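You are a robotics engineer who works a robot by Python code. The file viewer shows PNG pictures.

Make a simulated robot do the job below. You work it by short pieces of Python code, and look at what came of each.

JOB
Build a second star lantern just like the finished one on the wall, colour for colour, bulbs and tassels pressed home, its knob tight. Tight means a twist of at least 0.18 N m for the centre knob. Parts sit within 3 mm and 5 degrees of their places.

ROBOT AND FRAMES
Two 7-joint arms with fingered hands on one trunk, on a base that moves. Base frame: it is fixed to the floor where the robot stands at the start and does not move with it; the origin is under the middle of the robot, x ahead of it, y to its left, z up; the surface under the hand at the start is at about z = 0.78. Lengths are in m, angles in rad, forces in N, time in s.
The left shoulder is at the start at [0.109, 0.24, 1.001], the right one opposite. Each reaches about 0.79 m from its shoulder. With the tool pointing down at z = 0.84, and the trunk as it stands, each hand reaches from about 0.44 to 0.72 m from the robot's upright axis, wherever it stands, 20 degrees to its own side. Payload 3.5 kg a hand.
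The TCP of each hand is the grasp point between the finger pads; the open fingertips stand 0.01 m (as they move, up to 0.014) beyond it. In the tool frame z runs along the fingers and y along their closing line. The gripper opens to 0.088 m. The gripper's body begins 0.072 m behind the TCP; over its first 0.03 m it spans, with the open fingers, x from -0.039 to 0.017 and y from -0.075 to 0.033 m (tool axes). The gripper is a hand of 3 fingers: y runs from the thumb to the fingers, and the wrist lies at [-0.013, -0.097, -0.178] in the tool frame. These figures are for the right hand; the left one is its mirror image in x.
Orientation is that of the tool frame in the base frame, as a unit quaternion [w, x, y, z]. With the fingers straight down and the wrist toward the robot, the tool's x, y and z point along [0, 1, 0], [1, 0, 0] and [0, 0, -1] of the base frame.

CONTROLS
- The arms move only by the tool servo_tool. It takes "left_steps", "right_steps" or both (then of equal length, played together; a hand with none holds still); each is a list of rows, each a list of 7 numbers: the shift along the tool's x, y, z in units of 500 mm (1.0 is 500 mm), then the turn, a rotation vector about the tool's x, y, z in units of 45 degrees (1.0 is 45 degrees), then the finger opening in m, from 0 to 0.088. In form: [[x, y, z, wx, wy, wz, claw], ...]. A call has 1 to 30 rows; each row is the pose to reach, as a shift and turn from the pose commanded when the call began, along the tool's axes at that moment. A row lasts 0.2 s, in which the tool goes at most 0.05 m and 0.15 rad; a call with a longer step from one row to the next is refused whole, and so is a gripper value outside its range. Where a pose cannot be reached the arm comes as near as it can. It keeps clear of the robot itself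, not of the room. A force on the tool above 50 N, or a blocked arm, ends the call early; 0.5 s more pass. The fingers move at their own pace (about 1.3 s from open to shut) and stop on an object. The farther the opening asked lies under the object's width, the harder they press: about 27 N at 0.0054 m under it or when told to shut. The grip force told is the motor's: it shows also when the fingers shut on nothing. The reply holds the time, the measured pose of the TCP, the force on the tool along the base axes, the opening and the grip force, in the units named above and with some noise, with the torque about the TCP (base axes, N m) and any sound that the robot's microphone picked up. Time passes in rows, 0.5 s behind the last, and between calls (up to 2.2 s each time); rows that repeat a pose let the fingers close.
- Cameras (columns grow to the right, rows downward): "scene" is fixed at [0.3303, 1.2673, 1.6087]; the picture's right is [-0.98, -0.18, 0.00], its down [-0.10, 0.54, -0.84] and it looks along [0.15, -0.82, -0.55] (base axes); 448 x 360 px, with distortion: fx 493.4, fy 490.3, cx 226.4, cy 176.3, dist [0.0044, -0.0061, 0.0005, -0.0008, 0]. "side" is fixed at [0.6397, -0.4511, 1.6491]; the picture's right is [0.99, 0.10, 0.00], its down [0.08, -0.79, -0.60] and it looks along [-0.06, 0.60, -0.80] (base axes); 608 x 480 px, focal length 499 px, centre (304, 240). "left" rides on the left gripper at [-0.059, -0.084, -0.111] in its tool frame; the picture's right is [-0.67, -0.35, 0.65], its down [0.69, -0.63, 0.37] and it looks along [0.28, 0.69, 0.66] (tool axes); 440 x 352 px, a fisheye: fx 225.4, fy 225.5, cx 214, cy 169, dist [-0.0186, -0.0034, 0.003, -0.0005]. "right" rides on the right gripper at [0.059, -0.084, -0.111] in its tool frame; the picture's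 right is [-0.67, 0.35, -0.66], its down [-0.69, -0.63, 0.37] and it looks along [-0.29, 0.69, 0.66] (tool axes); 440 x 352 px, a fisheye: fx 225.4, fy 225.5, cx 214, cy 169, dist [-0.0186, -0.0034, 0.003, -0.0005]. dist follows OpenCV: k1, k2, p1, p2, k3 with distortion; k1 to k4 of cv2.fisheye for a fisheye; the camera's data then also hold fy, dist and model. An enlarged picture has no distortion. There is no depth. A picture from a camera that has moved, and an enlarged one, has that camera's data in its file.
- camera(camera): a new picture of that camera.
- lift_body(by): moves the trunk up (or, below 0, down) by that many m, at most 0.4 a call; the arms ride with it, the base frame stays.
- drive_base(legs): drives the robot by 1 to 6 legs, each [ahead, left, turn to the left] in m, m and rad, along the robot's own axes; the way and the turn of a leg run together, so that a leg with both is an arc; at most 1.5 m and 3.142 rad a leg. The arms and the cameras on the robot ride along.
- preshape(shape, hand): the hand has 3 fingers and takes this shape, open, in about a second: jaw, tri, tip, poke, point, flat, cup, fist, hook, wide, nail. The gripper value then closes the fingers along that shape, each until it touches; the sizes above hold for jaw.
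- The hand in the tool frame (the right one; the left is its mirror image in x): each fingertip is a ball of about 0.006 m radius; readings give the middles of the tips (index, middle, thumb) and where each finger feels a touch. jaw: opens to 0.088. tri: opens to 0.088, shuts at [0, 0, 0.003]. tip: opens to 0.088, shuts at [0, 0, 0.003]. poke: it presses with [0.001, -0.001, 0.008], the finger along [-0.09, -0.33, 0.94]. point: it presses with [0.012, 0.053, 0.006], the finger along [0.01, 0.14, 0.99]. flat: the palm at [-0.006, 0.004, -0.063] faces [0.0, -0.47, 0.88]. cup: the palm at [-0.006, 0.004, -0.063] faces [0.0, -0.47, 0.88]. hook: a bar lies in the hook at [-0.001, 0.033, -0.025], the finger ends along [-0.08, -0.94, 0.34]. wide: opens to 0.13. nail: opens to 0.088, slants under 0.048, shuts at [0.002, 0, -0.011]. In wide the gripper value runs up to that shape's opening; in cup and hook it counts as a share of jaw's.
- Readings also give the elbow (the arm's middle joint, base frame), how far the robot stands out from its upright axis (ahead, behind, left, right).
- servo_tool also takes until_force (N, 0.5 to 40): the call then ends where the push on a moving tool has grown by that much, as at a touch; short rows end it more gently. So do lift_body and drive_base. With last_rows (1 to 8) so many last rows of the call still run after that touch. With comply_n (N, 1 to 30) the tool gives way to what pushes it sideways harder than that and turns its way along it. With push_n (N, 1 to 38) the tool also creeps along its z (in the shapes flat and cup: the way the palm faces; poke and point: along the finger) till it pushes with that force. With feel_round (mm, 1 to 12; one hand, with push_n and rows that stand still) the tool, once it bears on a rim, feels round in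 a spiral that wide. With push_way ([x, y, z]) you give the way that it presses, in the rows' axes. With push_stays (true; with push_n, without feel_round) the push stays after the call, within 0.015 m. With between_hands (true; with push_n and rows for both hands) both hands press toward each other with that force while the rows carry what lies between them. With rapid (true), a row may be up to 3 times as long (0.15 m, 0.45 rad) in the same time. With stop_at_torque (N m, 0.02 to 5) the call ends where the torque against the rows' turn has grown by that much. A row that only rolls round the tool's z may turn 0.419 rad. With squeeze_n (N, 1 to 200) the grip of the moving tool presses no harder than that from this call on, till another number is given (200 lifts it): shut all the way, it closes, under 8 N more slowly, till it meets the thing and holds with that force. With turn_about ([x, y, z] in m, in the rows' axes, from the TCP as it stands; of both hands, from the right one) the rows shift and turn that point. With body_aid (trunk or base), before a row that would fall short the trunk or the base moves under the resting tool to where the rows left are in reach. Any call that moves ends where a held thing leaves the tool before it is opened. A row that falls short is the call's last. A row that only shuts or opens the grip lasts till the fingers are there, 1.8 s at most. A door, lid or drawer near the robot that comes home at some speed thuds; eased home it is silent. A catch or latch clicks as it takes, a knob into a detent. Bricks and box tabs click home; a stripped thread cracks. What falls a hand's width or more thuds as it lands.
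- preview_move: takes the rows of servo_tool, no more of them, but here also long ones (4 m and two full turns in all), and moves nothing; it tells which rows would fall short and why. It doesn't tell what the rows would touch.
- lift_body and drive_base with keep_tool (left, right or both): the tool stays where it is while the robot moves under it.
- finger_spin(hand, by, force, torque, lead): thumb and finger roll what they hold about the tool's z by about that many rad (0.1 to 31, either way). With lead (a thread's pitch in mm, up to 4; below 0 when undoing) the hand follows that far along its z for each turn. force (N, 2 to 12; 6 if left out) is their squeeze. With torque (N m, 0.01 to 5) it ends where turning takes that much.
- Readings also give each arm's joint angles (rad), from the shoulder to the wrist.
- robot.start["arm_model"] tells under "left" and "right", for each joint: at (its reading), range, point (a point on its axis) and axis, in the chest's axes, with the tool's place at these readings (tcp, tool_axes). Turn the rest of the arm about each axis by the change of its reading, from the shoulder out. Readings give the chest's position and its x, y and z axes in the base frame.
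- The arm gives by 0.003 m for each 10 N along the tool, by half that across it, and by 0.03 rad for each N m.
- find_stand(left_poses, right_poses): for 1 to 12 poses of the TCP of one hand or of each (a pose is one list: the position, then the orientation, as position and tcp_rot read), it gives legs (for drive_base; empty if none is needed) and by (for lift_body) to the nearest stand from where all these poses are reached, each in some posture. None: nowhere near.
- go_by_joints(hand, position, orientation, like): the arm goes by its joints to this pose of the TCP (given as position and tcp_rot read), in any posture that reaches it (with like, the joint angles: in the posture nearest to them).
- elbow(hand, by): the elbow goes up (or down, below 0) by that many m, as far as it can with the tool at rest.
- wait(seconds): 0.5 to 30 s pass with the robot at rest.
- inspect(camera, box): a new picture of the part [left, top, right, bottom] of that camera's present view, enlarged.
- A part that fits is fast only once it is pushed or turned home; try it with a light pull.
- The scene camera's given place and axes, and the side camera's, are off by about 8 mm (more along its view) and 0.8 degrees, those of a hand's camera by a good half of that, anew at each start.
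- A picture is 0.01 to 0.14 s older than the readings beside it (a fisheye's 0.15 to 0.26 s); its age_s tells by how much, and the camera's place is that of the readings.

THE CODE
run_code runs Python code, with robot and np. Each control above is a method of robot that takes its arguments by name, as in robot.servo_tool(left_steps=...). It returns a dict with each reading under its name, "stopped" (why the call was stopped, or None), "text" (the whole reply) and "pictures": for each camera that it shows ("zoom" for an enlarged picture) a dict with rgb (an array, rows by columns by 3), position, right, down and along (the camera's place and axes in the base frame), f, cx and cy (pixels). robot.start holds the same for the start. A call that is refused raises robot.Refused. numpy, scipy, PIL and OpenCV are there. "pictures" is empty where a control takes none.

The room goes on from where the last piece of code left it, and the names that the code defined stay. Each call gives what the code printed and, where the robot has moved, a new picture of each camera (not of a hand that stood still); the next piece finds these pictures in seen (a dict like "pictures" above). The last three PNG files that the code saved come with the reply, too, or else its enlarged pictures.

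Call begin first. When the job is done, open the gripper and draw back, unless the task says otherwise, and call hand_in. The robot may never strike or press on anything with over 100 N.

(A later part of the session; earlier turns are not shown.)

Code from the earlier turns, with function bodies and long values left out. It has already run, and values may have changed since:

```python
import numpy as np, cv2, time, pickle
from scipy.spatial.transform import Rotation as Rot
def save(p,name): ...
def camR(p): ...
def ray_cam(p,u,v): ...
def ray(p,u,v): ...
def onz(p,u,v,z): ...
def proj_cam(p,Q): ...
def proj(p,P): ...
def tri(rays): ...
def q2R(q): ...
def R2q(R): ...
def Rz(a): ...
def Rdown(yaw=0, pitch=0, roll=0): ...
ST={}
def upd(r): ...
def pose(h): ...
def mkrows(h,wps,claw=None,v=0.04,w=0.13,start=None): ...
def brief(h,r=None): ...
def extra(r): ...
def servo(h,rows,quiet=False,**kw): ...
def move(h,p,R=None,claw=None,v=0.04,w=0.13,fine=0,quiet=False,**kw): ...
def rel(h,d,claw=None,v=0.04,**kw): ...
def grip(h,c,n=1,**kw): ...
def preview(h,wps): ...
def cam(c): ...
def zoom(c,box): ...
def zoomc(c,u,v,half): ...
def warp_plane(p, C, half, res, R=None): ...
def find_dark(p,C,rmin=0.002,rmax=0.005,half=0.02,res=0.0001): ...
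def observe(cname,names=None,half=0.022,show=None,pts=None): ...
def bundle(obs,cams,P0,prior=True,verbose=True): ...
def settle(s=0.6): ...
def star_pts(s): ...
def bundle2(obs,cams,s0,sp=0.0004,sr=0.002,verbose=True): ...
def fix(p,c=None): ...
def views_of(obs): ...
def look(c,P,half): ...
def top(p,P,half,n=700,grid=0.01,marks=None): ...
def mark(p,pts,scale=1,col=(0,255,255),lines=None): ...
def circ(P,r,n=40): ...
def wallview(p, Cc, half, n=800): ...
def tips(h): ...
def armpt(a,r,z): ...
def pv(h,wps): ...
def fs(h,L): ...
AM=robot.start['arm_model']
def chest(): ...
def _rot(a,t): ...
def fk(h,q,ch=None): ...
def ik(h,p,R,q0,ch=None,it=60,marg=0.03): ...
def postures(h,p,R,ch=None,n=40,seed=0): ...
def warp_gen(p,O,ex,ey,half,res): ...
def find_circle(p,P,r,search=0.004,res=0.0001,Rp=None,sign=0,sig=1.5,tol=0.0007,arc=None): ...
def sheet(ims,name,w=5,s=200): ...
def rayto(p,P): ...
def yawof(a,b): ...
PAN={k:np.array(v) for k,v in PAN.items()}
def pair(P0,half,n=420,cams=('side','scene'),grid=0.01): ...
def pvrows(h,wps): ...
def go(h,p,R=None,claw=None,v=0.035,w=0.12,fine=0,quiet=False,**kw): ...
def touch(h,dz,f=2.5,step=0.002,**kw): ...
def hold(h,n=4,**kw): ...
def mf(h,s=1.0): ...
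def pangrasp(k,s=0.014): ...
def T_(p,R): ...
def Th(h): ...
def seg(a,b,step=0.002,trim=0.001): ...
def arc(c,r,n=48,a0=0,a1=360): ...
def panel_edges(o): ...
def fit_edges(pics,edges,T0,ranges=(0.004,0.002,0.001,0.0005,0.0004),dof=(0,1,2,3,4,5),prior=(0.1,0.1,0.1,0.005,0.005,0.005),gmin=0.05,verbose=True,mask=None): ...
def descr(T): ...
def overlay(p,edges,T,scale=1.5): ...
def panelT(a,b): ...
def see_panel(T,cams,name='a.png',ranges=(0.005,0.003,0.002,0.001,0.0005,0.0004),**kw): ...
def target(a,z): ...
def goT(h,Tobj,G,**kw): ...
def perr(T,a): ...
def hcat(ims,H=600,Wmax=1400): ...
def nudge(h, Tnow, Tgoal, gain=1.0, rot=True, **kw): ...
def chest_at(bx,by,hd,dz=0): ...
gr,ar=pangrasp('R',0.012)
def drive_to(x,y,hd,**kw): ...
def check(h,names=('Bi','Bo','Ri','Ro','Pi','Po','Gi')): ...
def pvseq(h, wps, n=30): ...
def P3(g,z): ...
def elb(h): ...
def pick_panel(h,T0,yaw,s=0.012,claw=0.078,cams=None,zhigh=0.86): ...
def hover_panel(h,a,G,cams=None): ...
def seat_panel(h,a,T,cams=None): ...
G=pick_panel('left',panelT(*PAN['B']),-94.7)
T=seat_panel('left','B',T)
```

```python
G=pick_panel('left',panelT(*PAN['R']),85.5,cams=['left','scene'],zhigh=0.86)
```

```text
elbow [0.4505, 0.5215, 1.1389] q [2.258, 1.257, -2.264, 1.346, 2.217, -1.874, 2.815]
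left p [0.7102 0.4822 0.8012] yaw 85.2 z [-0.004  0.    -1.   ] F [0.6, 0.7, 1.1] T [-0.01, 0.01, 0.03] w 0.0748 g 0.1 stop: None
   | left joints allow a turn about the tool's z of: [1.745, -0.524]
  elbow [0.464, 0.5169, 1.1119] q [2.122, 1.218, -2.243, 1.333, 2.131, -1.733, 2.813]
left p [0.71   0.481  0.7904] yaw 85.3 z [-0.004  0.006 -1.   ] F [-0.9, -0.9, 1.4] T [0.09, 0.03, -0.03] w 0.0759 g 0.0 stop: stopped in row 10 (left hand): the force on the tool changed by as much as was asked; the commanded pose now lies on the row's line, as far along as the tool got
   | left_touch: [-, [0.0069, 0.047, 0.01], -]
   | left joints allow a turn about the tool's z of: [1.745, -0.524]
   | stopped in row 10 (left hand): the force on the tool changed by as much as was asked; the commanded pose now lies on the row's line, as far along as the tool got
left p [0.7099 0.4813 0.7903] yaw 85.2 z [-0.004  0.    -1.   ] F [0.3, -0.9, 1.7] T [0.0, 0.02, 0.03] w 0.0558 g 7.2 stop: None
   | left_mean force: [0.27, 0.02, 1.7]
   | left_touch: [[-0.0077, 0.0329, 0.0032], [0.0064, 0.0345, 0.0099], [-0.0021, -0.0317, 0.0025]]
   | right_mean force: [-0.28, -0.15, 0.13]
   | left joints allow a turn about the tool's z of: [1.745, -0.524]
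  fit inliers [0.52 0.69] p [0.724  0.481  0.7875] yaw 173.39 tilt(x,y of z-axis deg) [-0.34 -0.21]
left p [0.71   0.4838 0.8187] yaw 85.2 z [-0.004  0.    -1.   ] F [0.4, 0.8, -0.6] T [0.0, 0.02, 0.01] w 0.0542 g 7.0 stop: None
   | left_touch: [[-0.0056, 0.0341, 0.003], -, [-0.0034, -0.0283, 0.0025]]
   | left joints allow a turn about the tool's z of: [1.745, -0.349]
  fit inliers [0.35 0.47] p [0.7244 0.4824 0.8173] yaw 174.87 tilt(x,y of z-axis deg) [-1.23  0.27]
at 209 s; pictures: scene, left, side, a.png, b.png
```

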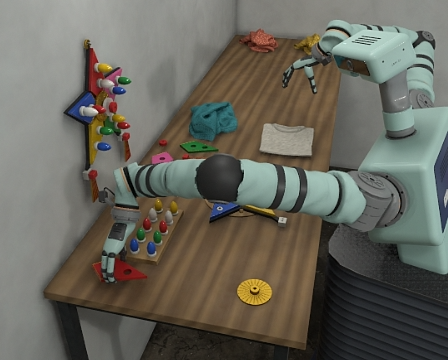

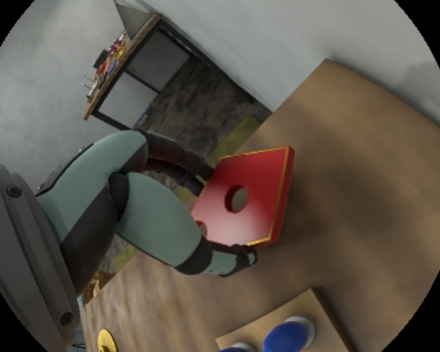

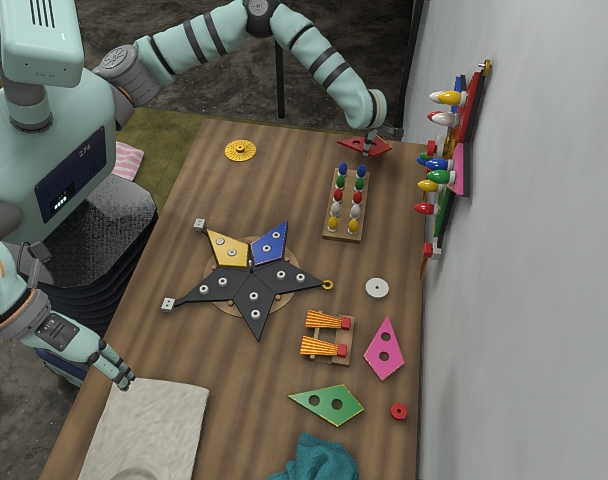

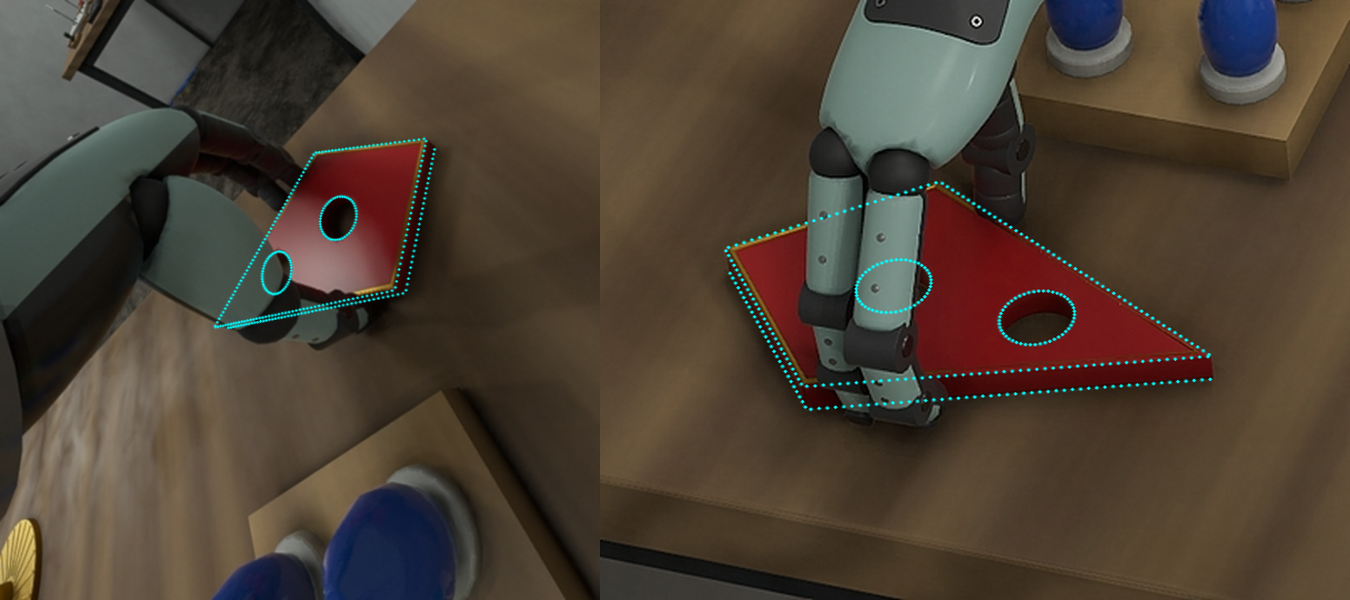

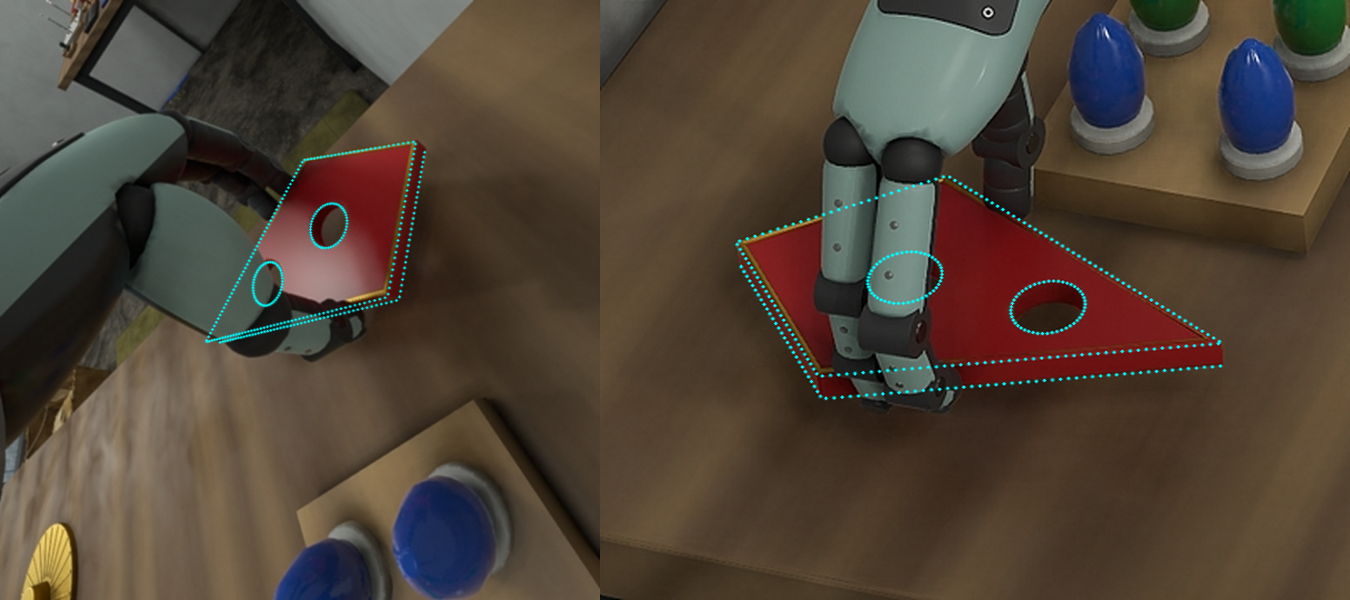

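```python
hold('left',4); print(ST['left_fingertips'])
T2,_=see_panel(Th('left')@G,['left','scene'],None); G=np.linalg.inv(Th('left'))@T2
rel('left',[0,0,0.045],v=0.012)
print(pvseq('left',[([0.66,0.48,0.87],Rdown(50)),([0.56,0.38,0.87],Rdown(-10)),([0.55,0.2,0.87],Rdown(-70)),(armpt('R',0.077,0.86),Rdown(-94.4)),(armpt('R',0.077,0.80),Rdown(-94.4))]))
```

```text
left p [0.71   0.4839 0.8187] yaw 85.2 z [-0.004  0.    -1.   ] F [-0.3, 0.1, -0.3] T [0.03, -0.01, -0.03] w 0.0543 g 7.2 stop: None
   | left_mean force: [0.14, 0.09, -0.48]
   | left_touch: [[-0.006, 0.0341, 0.0024], -, [-0.0032, -0.0295, 0.0015]]
   | right_mean force: [-0.15, 0.18, -0.13]
   | left joints allow a turn about the tool's z of: [1.745, -0.349]
[[-0.0048, 0.0372, 0.0032], [0.009, 0.0336, 0.003], [-0.0013, -0.033, 0.0018]]
  fit inliers [0.35 0.56] p [0.7244 0.4823 0.8172] yaw 174.82 tilt(x,y of z-axis deg) [-1.15  0.15]
left p [0.7096 0.4826 0.8633] yaw 85.2 z [-0.004  0.    -1.   ] F [0.3, -0.6, -0.5] T [0.03, 0.02, 0.04] w 0.0548 g 7.0 stop: None
   | left_touch: [[-0.0055, 0.0344, 0.0036], -, [-0.0021, -0.0294, 0.0022]]
   | left joints allow a turn about the tool's z of: [3.491, -0.349]
(14 rows) every row is in reach
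at 211 s; pictures: scene, left, side, 750_zoom.png, 752_zoom.png
```

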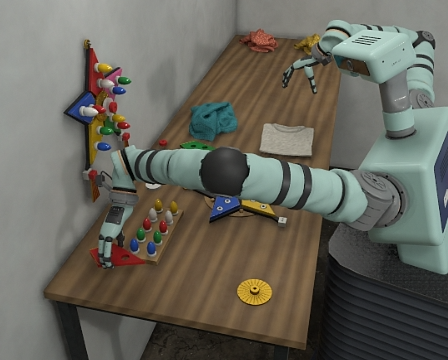

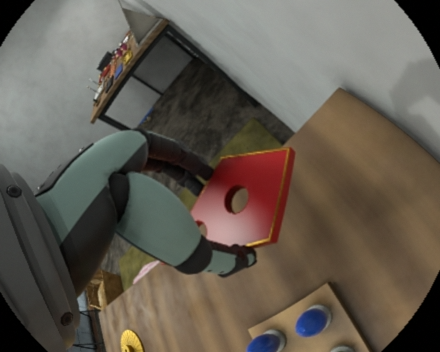

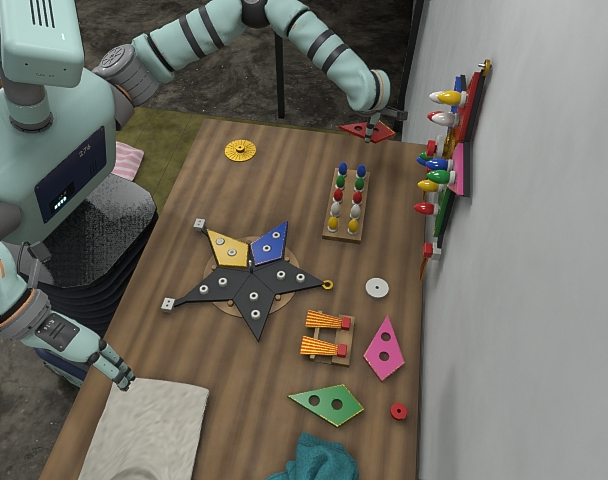

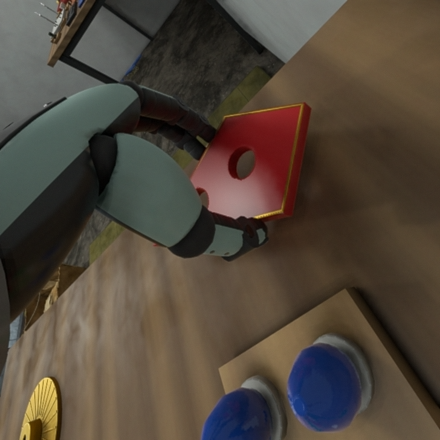

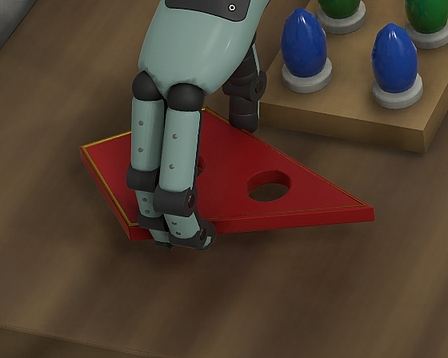

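```python
go('left',[0.66,0.48,0.86],Rdown(50),v=0.015,w=0.06); 
go('left',[0.54,0.40,0.86],Rdown(-10),v=0.015,w=0.06); settle()
T2,_=see_panel(Th('left')@G,['left','side'],'b.png'); G=np.linalg.inv(Th('left'))@T2
go('left',[0.54,0.24,0.86],Rdown(-70),v=0.015,w=0.06); elb('left')
goT('left',target('R',0.852),G,v=0.015,w=0.06); elb('left')
T=hover_panel('left','R',G)
```

```text
left p [0.6601 0.4802 0.8597] yaw 50.2 z [ 0.003  0.001 -1.   ] F [0.5, -0.2, -0.3] T [0.01, 0.01, 0.0] w 0.0548 g 7.2 stop: None
   | left_touch: [[-0.0058, 0.034, 0.0023], -, [-0.0016, -0.029, 0.0025]]
   | left joints allow a turn about the tool's z of: [2.094, -0.698]
left p [0.5392 0.3996 0.8611] yaw -10.1 z [ 0.003  0.003 -1.   ] F [-0.2, -0.2, 0.0] T [0.0, 0.03, 0.0] w 0.0543 g 7.1 stop: None
   | left_touch: [[-0.0059, 0.0328, 0.003], -, [-0.0023, -0.029, 0.0021]]
   | left joints allow a turn about the tool's z of: [1.745, -1.047]
  fit inliers [0.4  0.57] p [0.5393 0.3837 0.86  ] yaw 79.80 tilt(x,y of z-axis deg) [0.39 1.41]
left p [0.5404 0.2404 0.8603] yaw -70.1 z [ 0.003 -0.008 -1.   ] F [-0.3, -0.3, 0.0] T [-0.02, 0.02, -0.01] w 0.0543 g 7.0 stop: None
   | left_touch: [[-0.0054, 0.0331, 0.0025], -, [-0.0019, -0.0297, 0.002]]
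   | left joints allow a turn about the tool's z of: [1.396, 0.0]
  elbow [0.4108, 0.5885, 1.1382] q [2.299, 1.522, -2.033, 2.136, 1.916, -0.641, 0.267]
left p [0.5595 0.0961 0.8511] yaw -94.4 z [ 0.022  0.003 -1.   ] F [-0.4, 0.7, -0.1] T [-0.01, 0.02, 0.0] w 0.0552 g 7.0 stop: None
   | left_touch: [[-0.0062, 0.0329, 0.0035], -, [-0.002, -0.0293, 0.0021]]
   | left joints allow a turn about the tool's z of: [1.222, -0.349]
  elbow [0.4792, 0.4552, 1.1008] q [2.068, 1.03, -1.723, 1.653, 2.335, -0.798, -0.269]
  elbow [0.4824, 0.4535, 1.0909] q [2.019, 1.011, -1.752, 1.651, 2.295, -0.717, -0.314]
  fit inliers [0.42 0.38] p [0.5471 0.0968 0.8178] yaw -6.10 tilt(x,y of z-axis deg) [-1.71 -0.16]
  hole errors mm: inner [ 1.99  1.25 16.  ] outer [ 1.9   0.18 17.18]
  fit inliers [0.41 0.55] p [0.5458 0.0962 0.8133] yaw -4.22 tilt(x,y of z-axis deg) [-0.11 -1.74]
  hole errors mm: inner [ 0.71  0.61 11.47] outer [ 0.76  0.84 11.45]
at 228 s; pictures: scene, left, side, b.png, a.png
```

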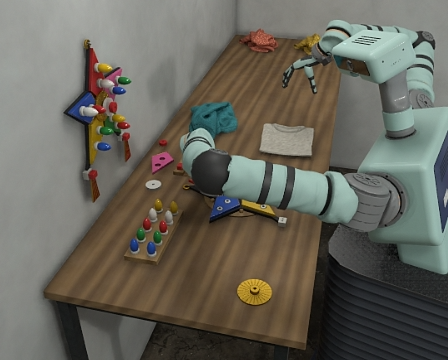

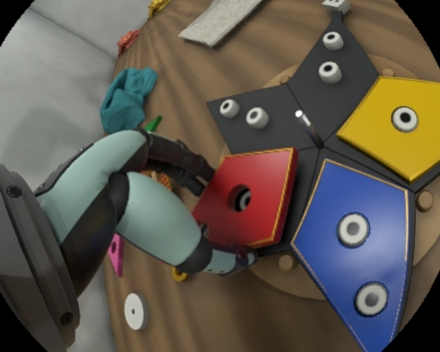

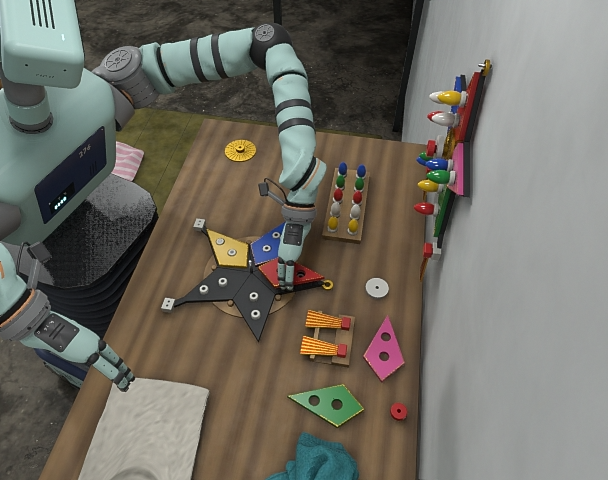

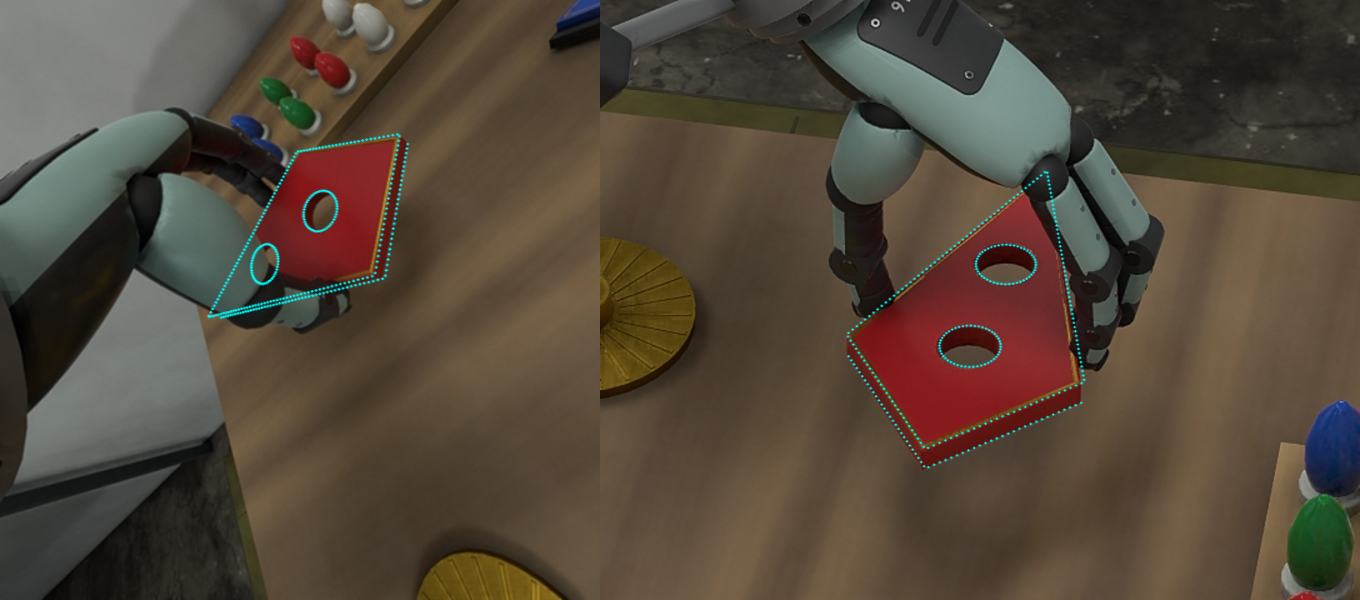

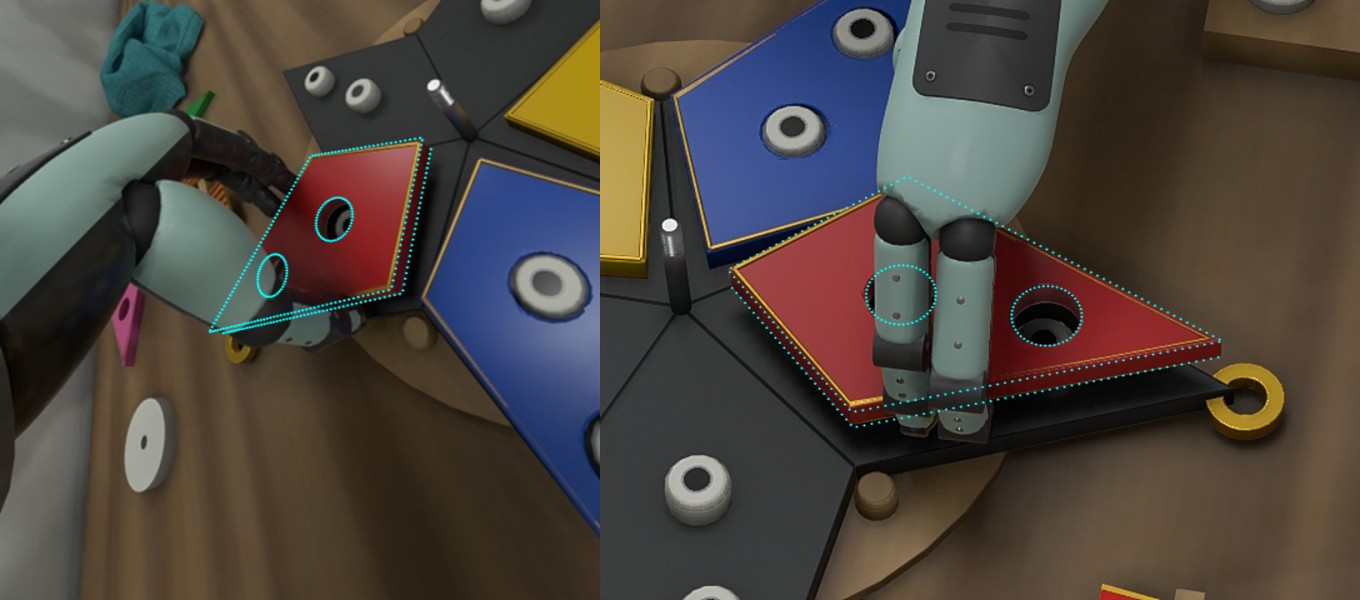

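```python
T=seat_panel('left','R',T)
if T[2,3]<0.8012:
    grip('left',0.07); rel('left',[0,0,0.02],v=0.008); rel('left',[0,0,0.07],v=0.03,quiet=True)
gg,ag=pangrasp('G',0.012); gp,ap=pangrasp('P',0.012)
def track(h,wps,q,ch):
    # follow a path with my own model; returns the joint path or None
    out=[]; pp,Rp=wps[0]
    for p,R in wps[1:]:
        rv=Rot.from_matrix(Rp.T@R).as_rotvec(); n=max(1,int(max(np.linalg.norm(np.array(p)-pp)/0.05,np.linalg.norm(rv)/0.2))+1)
        for i in range(1,n+1):
            q,ok=ik(h,np.array(pp)+(np.array(p)-pp)*i/n,Rp@Rot.from_rotvec(rv*i/n).as_matrix(),q,ch,it=25)
            if not ok: return None
            out.append(q)
        pp,Rp=np.array(p),R
    return np.array(out)
def options(h,wps,base,n=25):
    ch=chest_at(*base); res=[]
    for q in postures(h,wps[0][0],wps[0][1],ch,n=n):
        Q=track(h,wps,q,ch)
        if Q is None: continue
        ez=min(fk(h,x,ch)[2][3][2] for x in Q); m=np.minimum(Q-AM[h]['lo'],AM[h]['hi']-Q).min()
        if ez>0.92: res.append((round(float(m),2),round(float(ez),2),q.round(2).tolist(),Q[-1].round(2).tolist()))
    return sorted(res,reverse=True)
for base in ((-0.03,-0.15,0),(-0.03,-0.2,-20),(-0.04,-0.3,-20),(-0.03,-0.12,-30)):
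    print(base)
    print(' G',options('left',[(P3(gg,0.79),Rdown(-94.3)),(P3(gg,0.86),Rdown(-94.3)),(armpt('G',0.077,0.86),Rdown(-58.6)),(armpt('G',0.077,0.80),Rdown(-58.6))],base)[:1])
    print(' P',options('left',[(P3(gp,0.79),Rdown(-4.9)),(P3(gp,0.86),Rdown(-4.9)),([0.6,0,0.86],Rdown(-90)),(armpt('P',0.077,0.86),Rdown(-166.6)),(armpt('P',0.077,0.80),Rdown(-166.6))],base)[:1])
for base in ((-0.01,0.1,20),(-0.01,0.2,30),(-0.01,0.05,0)):
    print(base)
    print(' G',options('right',[(P3(gg,0.79),Rdown(85.7)),(P3(gg,0.86),Rdown(85.7)),(armpt('G',0.077,0.86),Rdown(121.4)),(armpt('G',0.077,0.80),Rdown(121.4))],base)[:1])
    print(' G2',options('right',[(P3(gg,0.79),Rdown(-94.3)),(P3(gg,0.86),Rdown(-94.3)),(armpt('G',0.077,0.86),Rdown(-58.6)),(armpt('G',0.077,0.80),Rdown(-58.6))],base)[:1])
    print(' P',options('right',[(P3(gp,0.79),Rdown(-4.9)),(P3(gp,0.86),Rdown(-4.9)),([0.6,0,0.86],Rdown(94)),(armpt('P',0.077,0.86),Rdown(193.4)),(armpt('P',0.077,0.80),Rdown(193.4))],base)[:1])
```

```text
hole errors mm: inner [ 0.71  0.61 11.47] outer [ 0.76  0.84 11.45]
left p [0.5606 0.0952 0.8004] yaw -93.3 z [ 0.006 -0.008 -1.   ] F [1.0, 0.3, 2.2] T [-0.01, 0.03, -0.01] w 0.0558 g 6.6 stop: stopped in row 10 (left hand): the force on the tool changed by as much as was asked; the commanded pose now lies on the row's line, as far along as the tool got
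   | left_touch: [[-0.0058, 0.0326, 0.0034], -, [-0.0022, -0.0295, 0.0028]]
   | left joints allow a turn about the tool's z of: [1.396, -0.349]
   | stopped in row 10 (left hand): the force on the tool changed by as much as was asked; the commanded pose now lies on the row's line, as far along as the tool got
[-0.15  0.09  1.87]
  fit inliers [0.45 0.61] p [0.5443 0.096  0.7983] yaw -4.10 tilt(x,y of z-axis deg) [0.51 0.86]
  hole errors mm: inner [-0.84  0.5  -3.51] outer [-0.79  0.82 -3.83]
left p [0.5609 0.0953 0.7999] yaw -93.3 z [ 0.006 -0.006 -1.   ] F [0.2, 0.2, -0.1] T [0.0, 0.0, 0.0] w 0.0707 g 0.0 stop: None
   | left_mean force: [0.17, 0.09, 0.82]
   | right_mean force: [-0.17, -0.05, -0.13]
   | left joints allow a turn about the tool's z of: [1.396, -0.349]
left p [0.5624 0.0957 0.8217] yaw -93.3 z [ 0.006 -0.006 -1.   ] F [-0.2, 0.1, 0.0] T [-0.01, -0.01, 0.03] w 0.0707 g 0.0 stop: None
   | left joints allow a turn about the tool's z of: [1.396, -0.349]
(-0.03, -0.15, 0)
 G []
 P [(0.03, 1.06, [2.11, -0.02, 2.53, 0.7, 1.03, 0.74, 2.62], [2.28, -0.15, 2.47, 1.3, 0.23, 2.27, -1.1])]
(-0.03, -0.2, -20)
 G [(0.05, 1.11, [2.18, 0.31, 2.53, 1.23, -1.01, -1.77, -1.74], [2.3, 0.6, 2.23, 2.36, -0.9, -1.9, -2.44])]
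 P [(0.03, 1.13, [2.22, 0.34, 2.54, 1.37, 1.59, 0.73, 1.75], [2.34, 0.43, 2.54, 1.68, 0.16, 1.73, -1.03])]
(-0.04, -0.3, -20)
 G [(0.47, 0.93, [1.07, 1.16, -0.46, 1.13, -1.86, 1.77, 1.38], [-0.55, 0.99, 0.97, 2.04, -1.8, 1.59, 1.85])]
 P [(0.03, 1.12, [2.15, 0.59, 2.54, 1.24, 1.49, 0.8, 1.63], [2.29, 0.73, 2.54, 1.5, -0.04, 1.7, -1.04])]
(-0.03, -0.12, -30)
 G []
 P [(0.03, 1.14, [2.26, 0.39, 2.53, 1.51, 1.68, 0.66, 1.72], [2.4, 0.49, 2.54, 1.82, 0.23, 1.64, -0.93])]
(-0.01, 0.1, 20)
 G [(0.23, 0.99, [0.94, 1.55, -0.74, 1.26, -1.29, 1.45, 1.38], [1.02, 1.47, -0.75, 2.28, -1.53, 1.24, 1.95])]
 G2 [(0.11, 1.11, [1.97, 1.35, -2.01, 1.52, -2.27, 1.95, -1.26], [2.08, 0.93, -1.79, 2.39, -2.33, 2.18, -0.69])]
 P [(0.03, 1.11, [2.27, 0.24, 2.54, 1.49, 1.63, 0.61, 1.94], [2.4, -0.15, 2.53, 1.72, 0.27, 1.91, -1.28])]
(-0.01, 0.2, 30)
 G [(0.2, 0.97, [0.12, 1.5, 0.21, 0.94, -1.59, 1.88, 0.94], [-0.41, 1.32, 0.66, 2.31, -1.59, 1.61, 1.48])]
 G2 []
 P [(0.03, 1.1, [2.06, 0.54, 2.25, 1.57, 1.76, 1.02, 1.53], [2.43, 0.41, 2.53, 1.94, 0.14, 1.39, -1.18])]
(-0.01, 0.05, 0)
 G [(0.65, 0.94, [1.5, 0.86, -0.96, 0.92, -1.67, 1.6, 1.45], [1.46, 0.73, -1.02, 1.86, -1.79, 1.49, 1.92])]
 G2 [(0.29, 1.1, [2.12, 0.49, -2.25, 0.92, -1.81, 1.83, -1.39], [2.43, 0.29, -1.93, 1.85, -1.89, 1.75, -0.79])]
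 P []
at 235 s; pictures: scene, left, side, b.png
```

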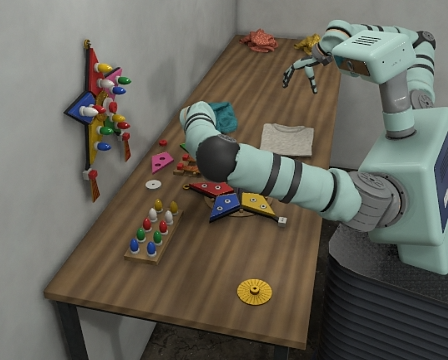

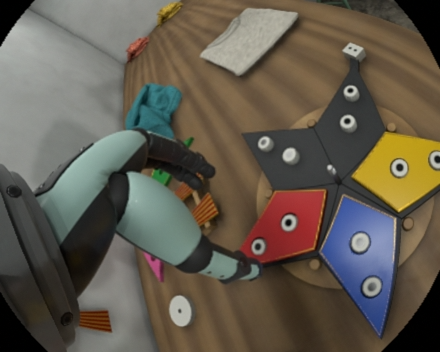

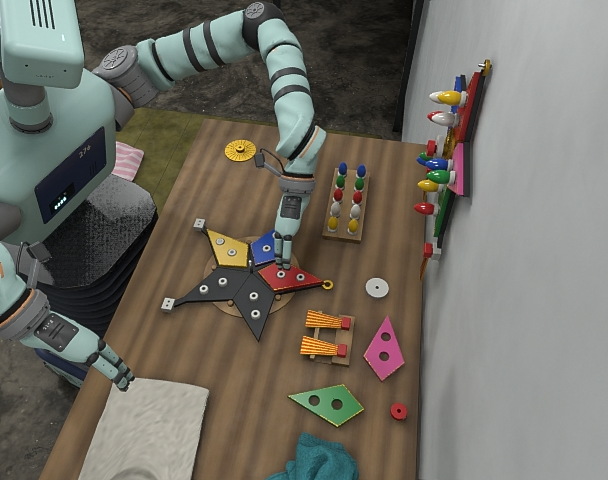

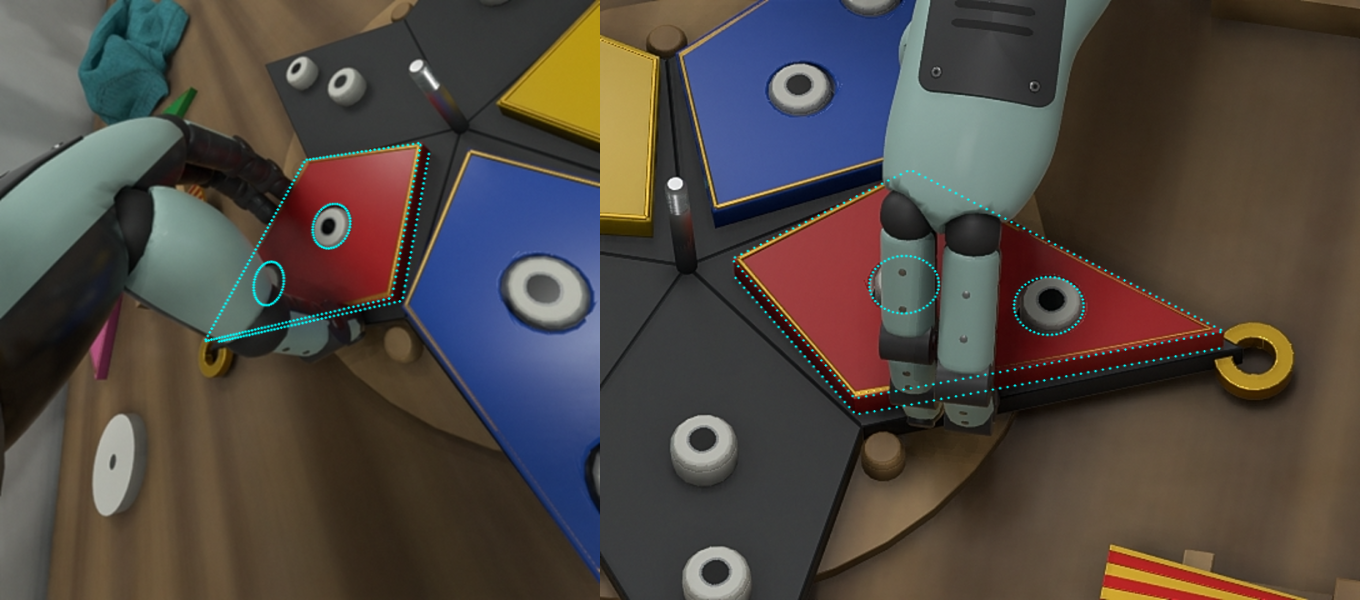

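```python
go('left',[0.52,0.30,1.0],Rdown(-30),quiet=True)
go('left',[0.50,0.42,1.02],Rdown(-10),quiet=True)
drive_to(-0.016,0.08,18); brief('left'); brief('right'); elb('right')
settle()
for a in 'RBY':
    T,pics=see_panel(target(a,0.7995),['side','scene'],None,ranges=(0.002,0.001,0.0005,0.0004)); perr(T,a)
print(pvseq('right',[([0.58,-0.15,0.92],Rdown(50)),(P3(gg,0.86),Rdown(85.7)),(P3(gg,0.79),Rdown(85.7)),(P3(gg,0.86),Rdown(85.7)),(armpt('G',0.077,0.86),Rdown(121.4)),(armpt('G',0.077,0.80),Rdown(121.4))]))
print(pvseq('right',[([0.58,-0.15,0.92],Rdown(-50)),(P3(gg,0.86),Rdown(-94.3)),(P3(gg,0.79),Rdown(-94.3)),(P3(gg,0.86),Rdown(-94.3)),(armpt('G',0.077,0.86),Rdown(-58.6)),(armpt('G',0.077,0.80),Rdown(-58.6))]))
```

```text
!! off target 0.003466987164671891 0.21379489052439915
base [-0.0127, 0.0776, 0.317] None
left p [0.2771 0.5387 1.0202] yaw 28.2 z [-0.004  0.005 -1.   ] F [1.1, 0.0, 0.0] T [-0.03, 0.01, 0.0] w 0.0707 g 0.1 stop: None
right p [ 0.5344 -0.0555  0.9997] yaw 18.0 z [-0.004  0.005 -1.   ] F [-0.1, 0.4, -0.2] T [0.0, -0.01, 0.0] w 0.0879 g 0.1 stop: None
  elbow [0.3129, -0.3522, 1.1273] q [2.616, 1.876, -1.848, 2.251, -2.03, 1.539, -2.679]
  fit inliers [0.66 0.72] p [0.5443 0.0953 0.8001] yaw -4.54 tilt(x,y of z-axis deg) [ 0.21 -0.87]
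  hole errors mm: inner [-0.88 -0.26 -1.73] outer [-0.85 -0.26 -1.93]
  fit inliers [0.42 0.73] p [0.5077 0.157  0.7993] yaw 67.78 tilt(x,y of z-axis deg) [-0.11 -0.24]
  hole errors mm: inner [ 0.58 -0.64 -2.5 ] outer [ 0.37 -0.52 -2.32]
  fit inliers [0.3  0.88] p [0.4363 0.1403 0.7999] yaw 139.24 tilt(x,y of z-axis deg) [-0.18 -0.02]
  hole errors mm: inner [ 0.04 -0.5  -1.87] outer [ 0.11 -0.38 -1.96]
(17 rows) right hand would fall short: row 2, 3, 4, 5, 6, 7, 8, 9, 10, 11, 12, 13, 14, 15, 16, 17 (row 2: joint 7 at its end (1 is at the shoulder); short by 0.038 m and 0.157 rad; another posture of the arm reaches the last pose; with body_aid the robot looks for a place from which the rows are in reach)
(18 rows) every row is in reach
at 243 s; pictures: scene, right, left, side, 806_zoom.png, 808_zoom.png, 810_zoom.png
```

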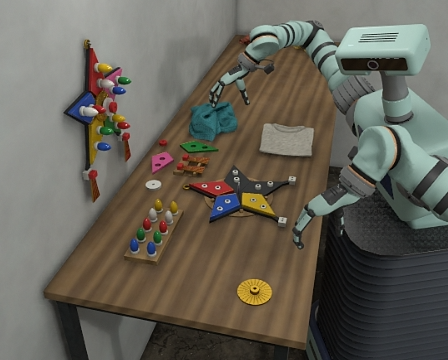

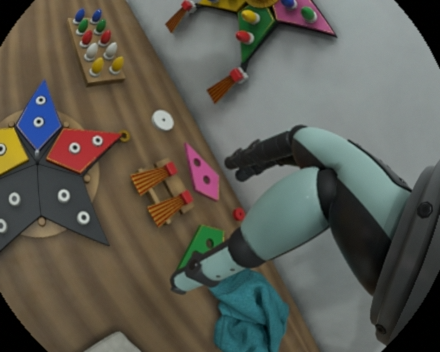

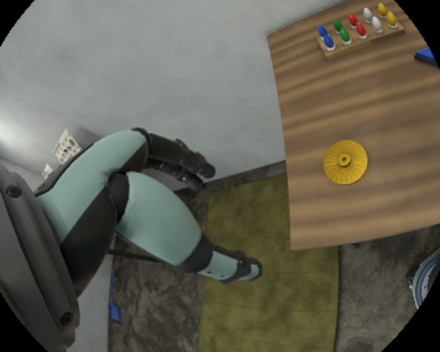

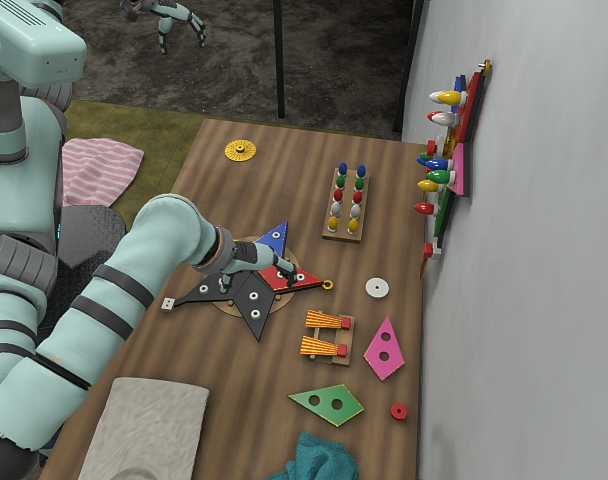

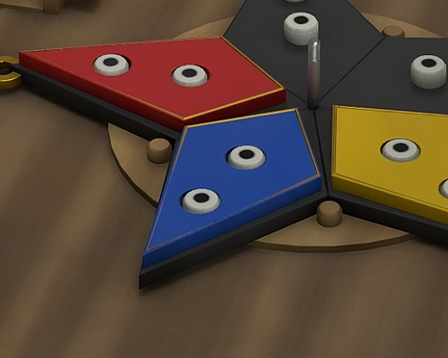

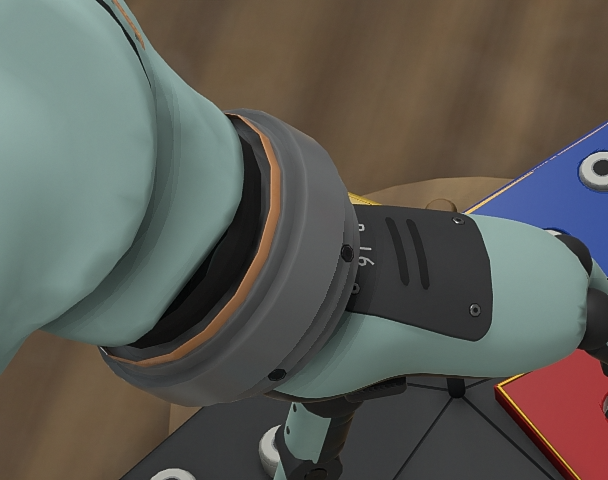

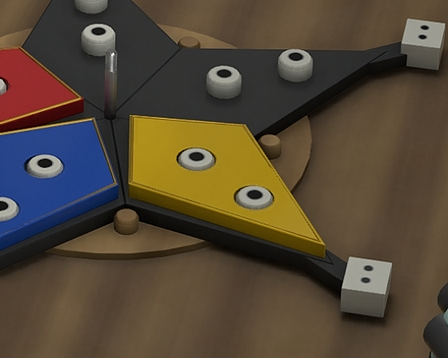

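```python
go('right',[0.58,-0.15,0.92],Rdown(-50),claw=0.078,quiet=True); elb('right')
G=pick_panel('right',panelT(*PAN['G']),-94.3,cams=['right','side','scene'])
```

```text
elbow [0.3511, -0.3243, 1.1342] q [2.438, 1.723, -2.021, 2.138, -2.545, 2.068, -1.852]
  elbow [0.4348, -0.2305, 1.119] q [2.131, 1.306, -1.981, 1.473, -2.334, 2.178, -1.457]
right p [ 0.6616 -0.1533  0.8007] yaw -94.2 z [-0.002  0.002 -1.   ] F [-0.1, -0.4, -0.7] T [-0.03, -0.04, -0.04] w 0.0774 g 0.1 stop: None
   | right joints allow a turn about the tool's z of: [4.014, -2.094]
  elbow [0.4433, -0.2261, 1.0872] q [1.976, 1.276, -1.927, 1.466, -2.314, 2.049, -1.325]
right p [ 0.6599 -0.152   0.7908] yaw -94.2 z [-0.002  0.002 -1.   ] F [-0.5, 0.8, 1.1] T [0.01, 0.01, -0.02] w 0.0774 g 0.1 stop: stopped in row 10 (right hand): the force on the tool changed by as much as was asked; the commanded pose now lies on the row's line, as far along as the tool got
   | right_touch: [-, [-0.007, 0.0468, 0.0093], -]
   | right joints allow a turn about the tool's z of: [4.014, -2.094]
   | stopped in row 10 (right hand): the force on the tool changed by as much as was asked; the commanded pose now lies on the row's line, as far along as the tool got
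right p [ 0.6598 -0.1522  0.7907] yaw -94.2 z [-0.002  0.    -1.   ] F [0.1, 0.4, 0.7] T [-0.04, 0.03, -0.01] w 0.0561 g 7.7 stop: None
   | left_mean force: [0.13, 0.0, 0.01]
   | right_mean force: [-0.09, -0.21, 0.91]
   | right_touch: [[0.0054, 0.0331, 0.0026], [-0.0071, 0.0326, 0.0073], [0.0019, -0.031, 0.004]]
   | right joints allow a turn about the tool's z of: [4.014, -2.094]
  fit inliers [0.17 0.49 0.56] p [ 0.6739 -0.1539  0.7885] yaw 177.38 tilt(x,y of z-axis deg) [-0.16 -0.01]
right p [ 0.6605 -0.1529  0.8197] yaw -94.2 z [-0.002  0.002 -1.   ] F [0.5, -0.7, -0.1] T [-0.01, 0.0, -0.01] w 0.0561 g 6.9 stop: None
   | right_touch: [[0.006, 0.0331, 0.0028], -, [0.0013, -0.0306, 0.0029]]
   | right joints allow a turn about the tool's z of: [4.014, -2.094]
  fit inliers [0.4  0.41 0.6 ] p [ 0.6749 -0.1553  0.8176] yaw 176.75 tilt(x,y of z-axis deg) [-0.53 -0.4 ]
at 257 s; pictures: scene, right, side, a.png, b.png
```

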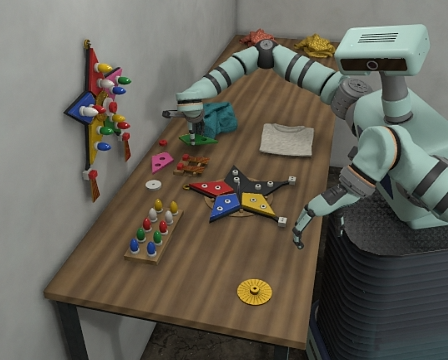

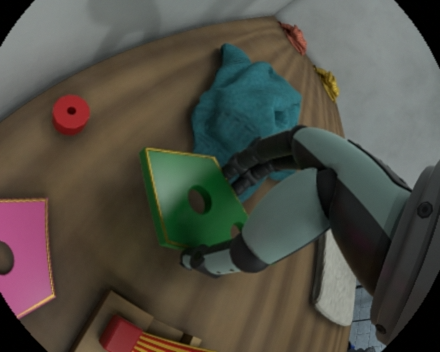

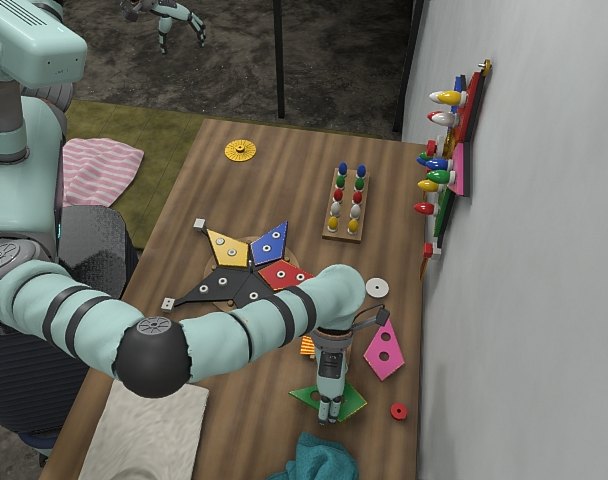

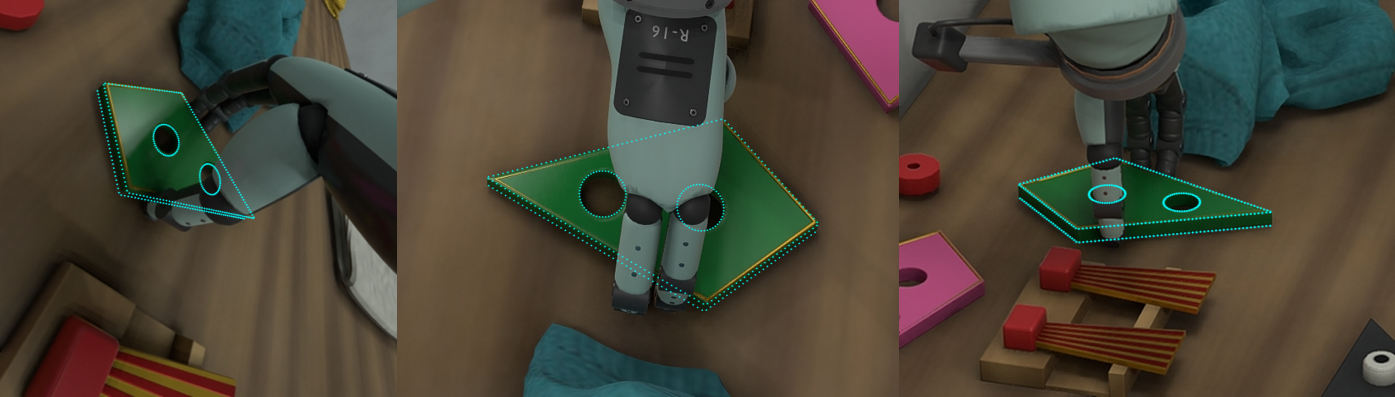

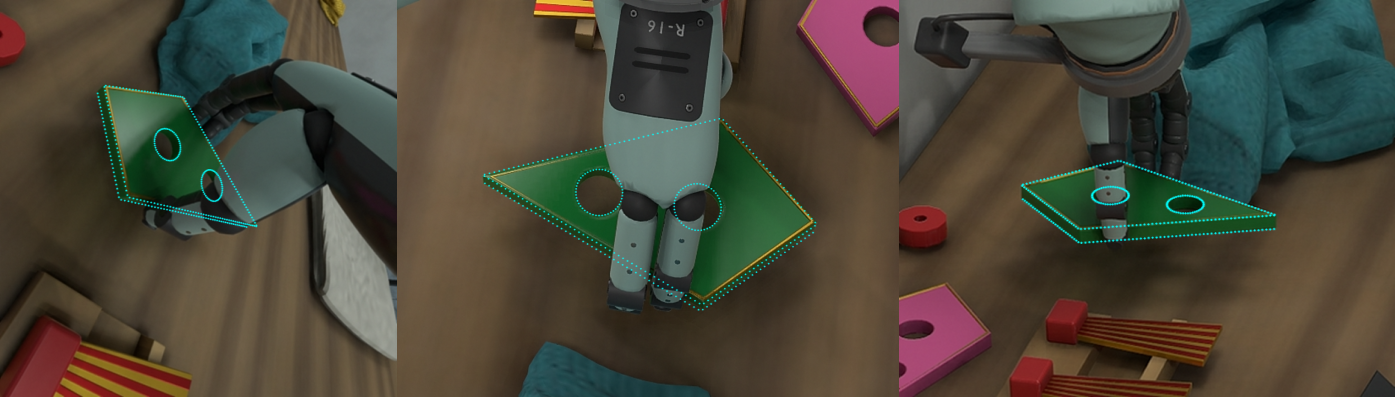

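```python
rel('right',[0,0,0.035],v=0.012,quiet=True)
goT('right',target('G',0.852),G,v=0.015,w=0.06); elb('right')
T=hover_panel('right','G',G,cams=['right','side','scene'])
```

```text
right p [ 0.5682 -0.0724  0.8549] yaw -80.7 z [-0.003 -0.008 -1.   ] F [0.4, 0.3, -0.8] T [0.02, 0.0, -0.01] w 0.0362 g 7.0 stop: stopped in row 10 (right hand): the held thing left the tool; the commanded pose is now the measured one
   | right joints allow a turn about the tool's z of: [4.014, -2.094]
   | stopped in row 10 (right hand): the held thing left the tool; the commanded pose is now the measured one
right p [ 0.5682 -0.0724  0.8549] yaw -80.7 z [-0.003 -0.008 -1.   ] F [0.4, 0.3, -0.8] T [0.02, 0.0, -0.01] w 0.0362 g 7.0 stop: stopped in row 10 (right hand): the held thing left the tool; the commanded pose is now the measured one
   | right joints allow a turn about the tool's z of: [4.014, -2.094]
   | stopped in row 10 (right hand): the held thing left the tool; the commanded pose is now the measured one
  !! off target 0.2020505255219538 21.16329193498598
Traceback (most recent call last):
  File "code47", line 3, in <module>
    goT('right',target('G',0.852),G,v=0.015,w=0.06); elb('right')
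    ~~~^^^^^^^^^^^^^^^^^^^^^^^^^^^^^^^^^^^^^^^^^^^^
  File "code30", line 4, in goT
    T=Tobj@np.linalg.inv(G); return go(h,T[:3,3],T[:3,:3],**kw)
                                    ~~^^^^^^^^^^^^^^^^^^^^^^^^^
RuntimeError: stopped stopped in row 10 (right hand): the held thing left the tool; the commanded pose is now the measured one
at 260 s; pictures: scene, right, side
```

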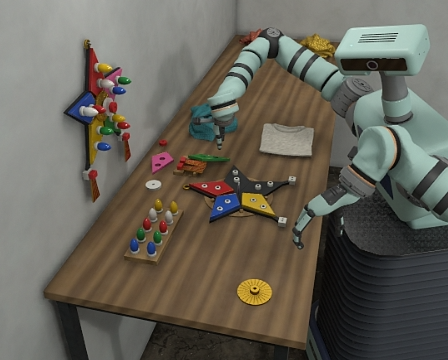

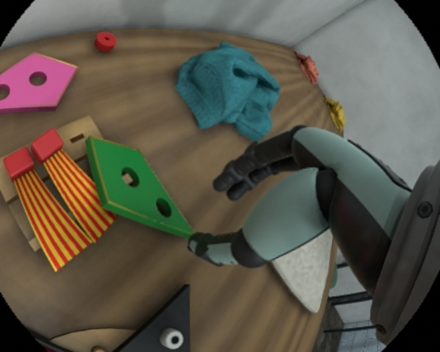

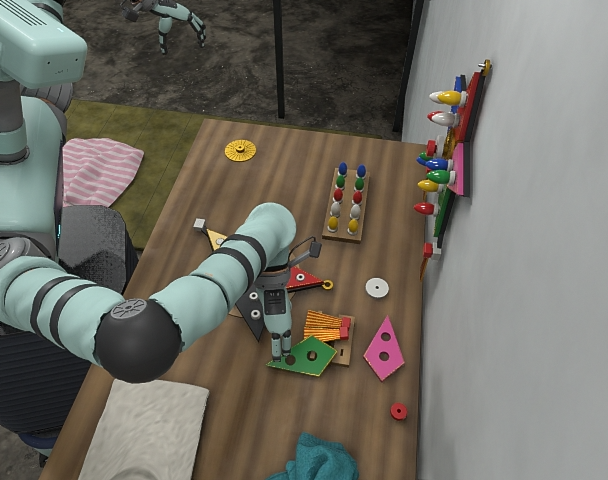

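```python
settle(1.0)
z1=look('right',[0.63,-0.04,0.795],0.08)
go('right',[0.55,-0.14,0.93],Rdown(-30),claw=0.078,quiet=True)
go('right',[0.55,-0.22,0.95],Rdown(0),quiet=True); settle()
z2=look('side',[0.63,-0.04,0.795],0.09); z3=look('scene',[0.63,-0.04,0.795],0.08)
save(hcat([z1['rgb'],z3['rgb']]),'a.png'); save(top(z2,[0.625,-0.04,0.795],0.09,n=900)[0],'b.png')
```

```text
at 266 s; pictures: scene, right, side, a.png, b.png
```

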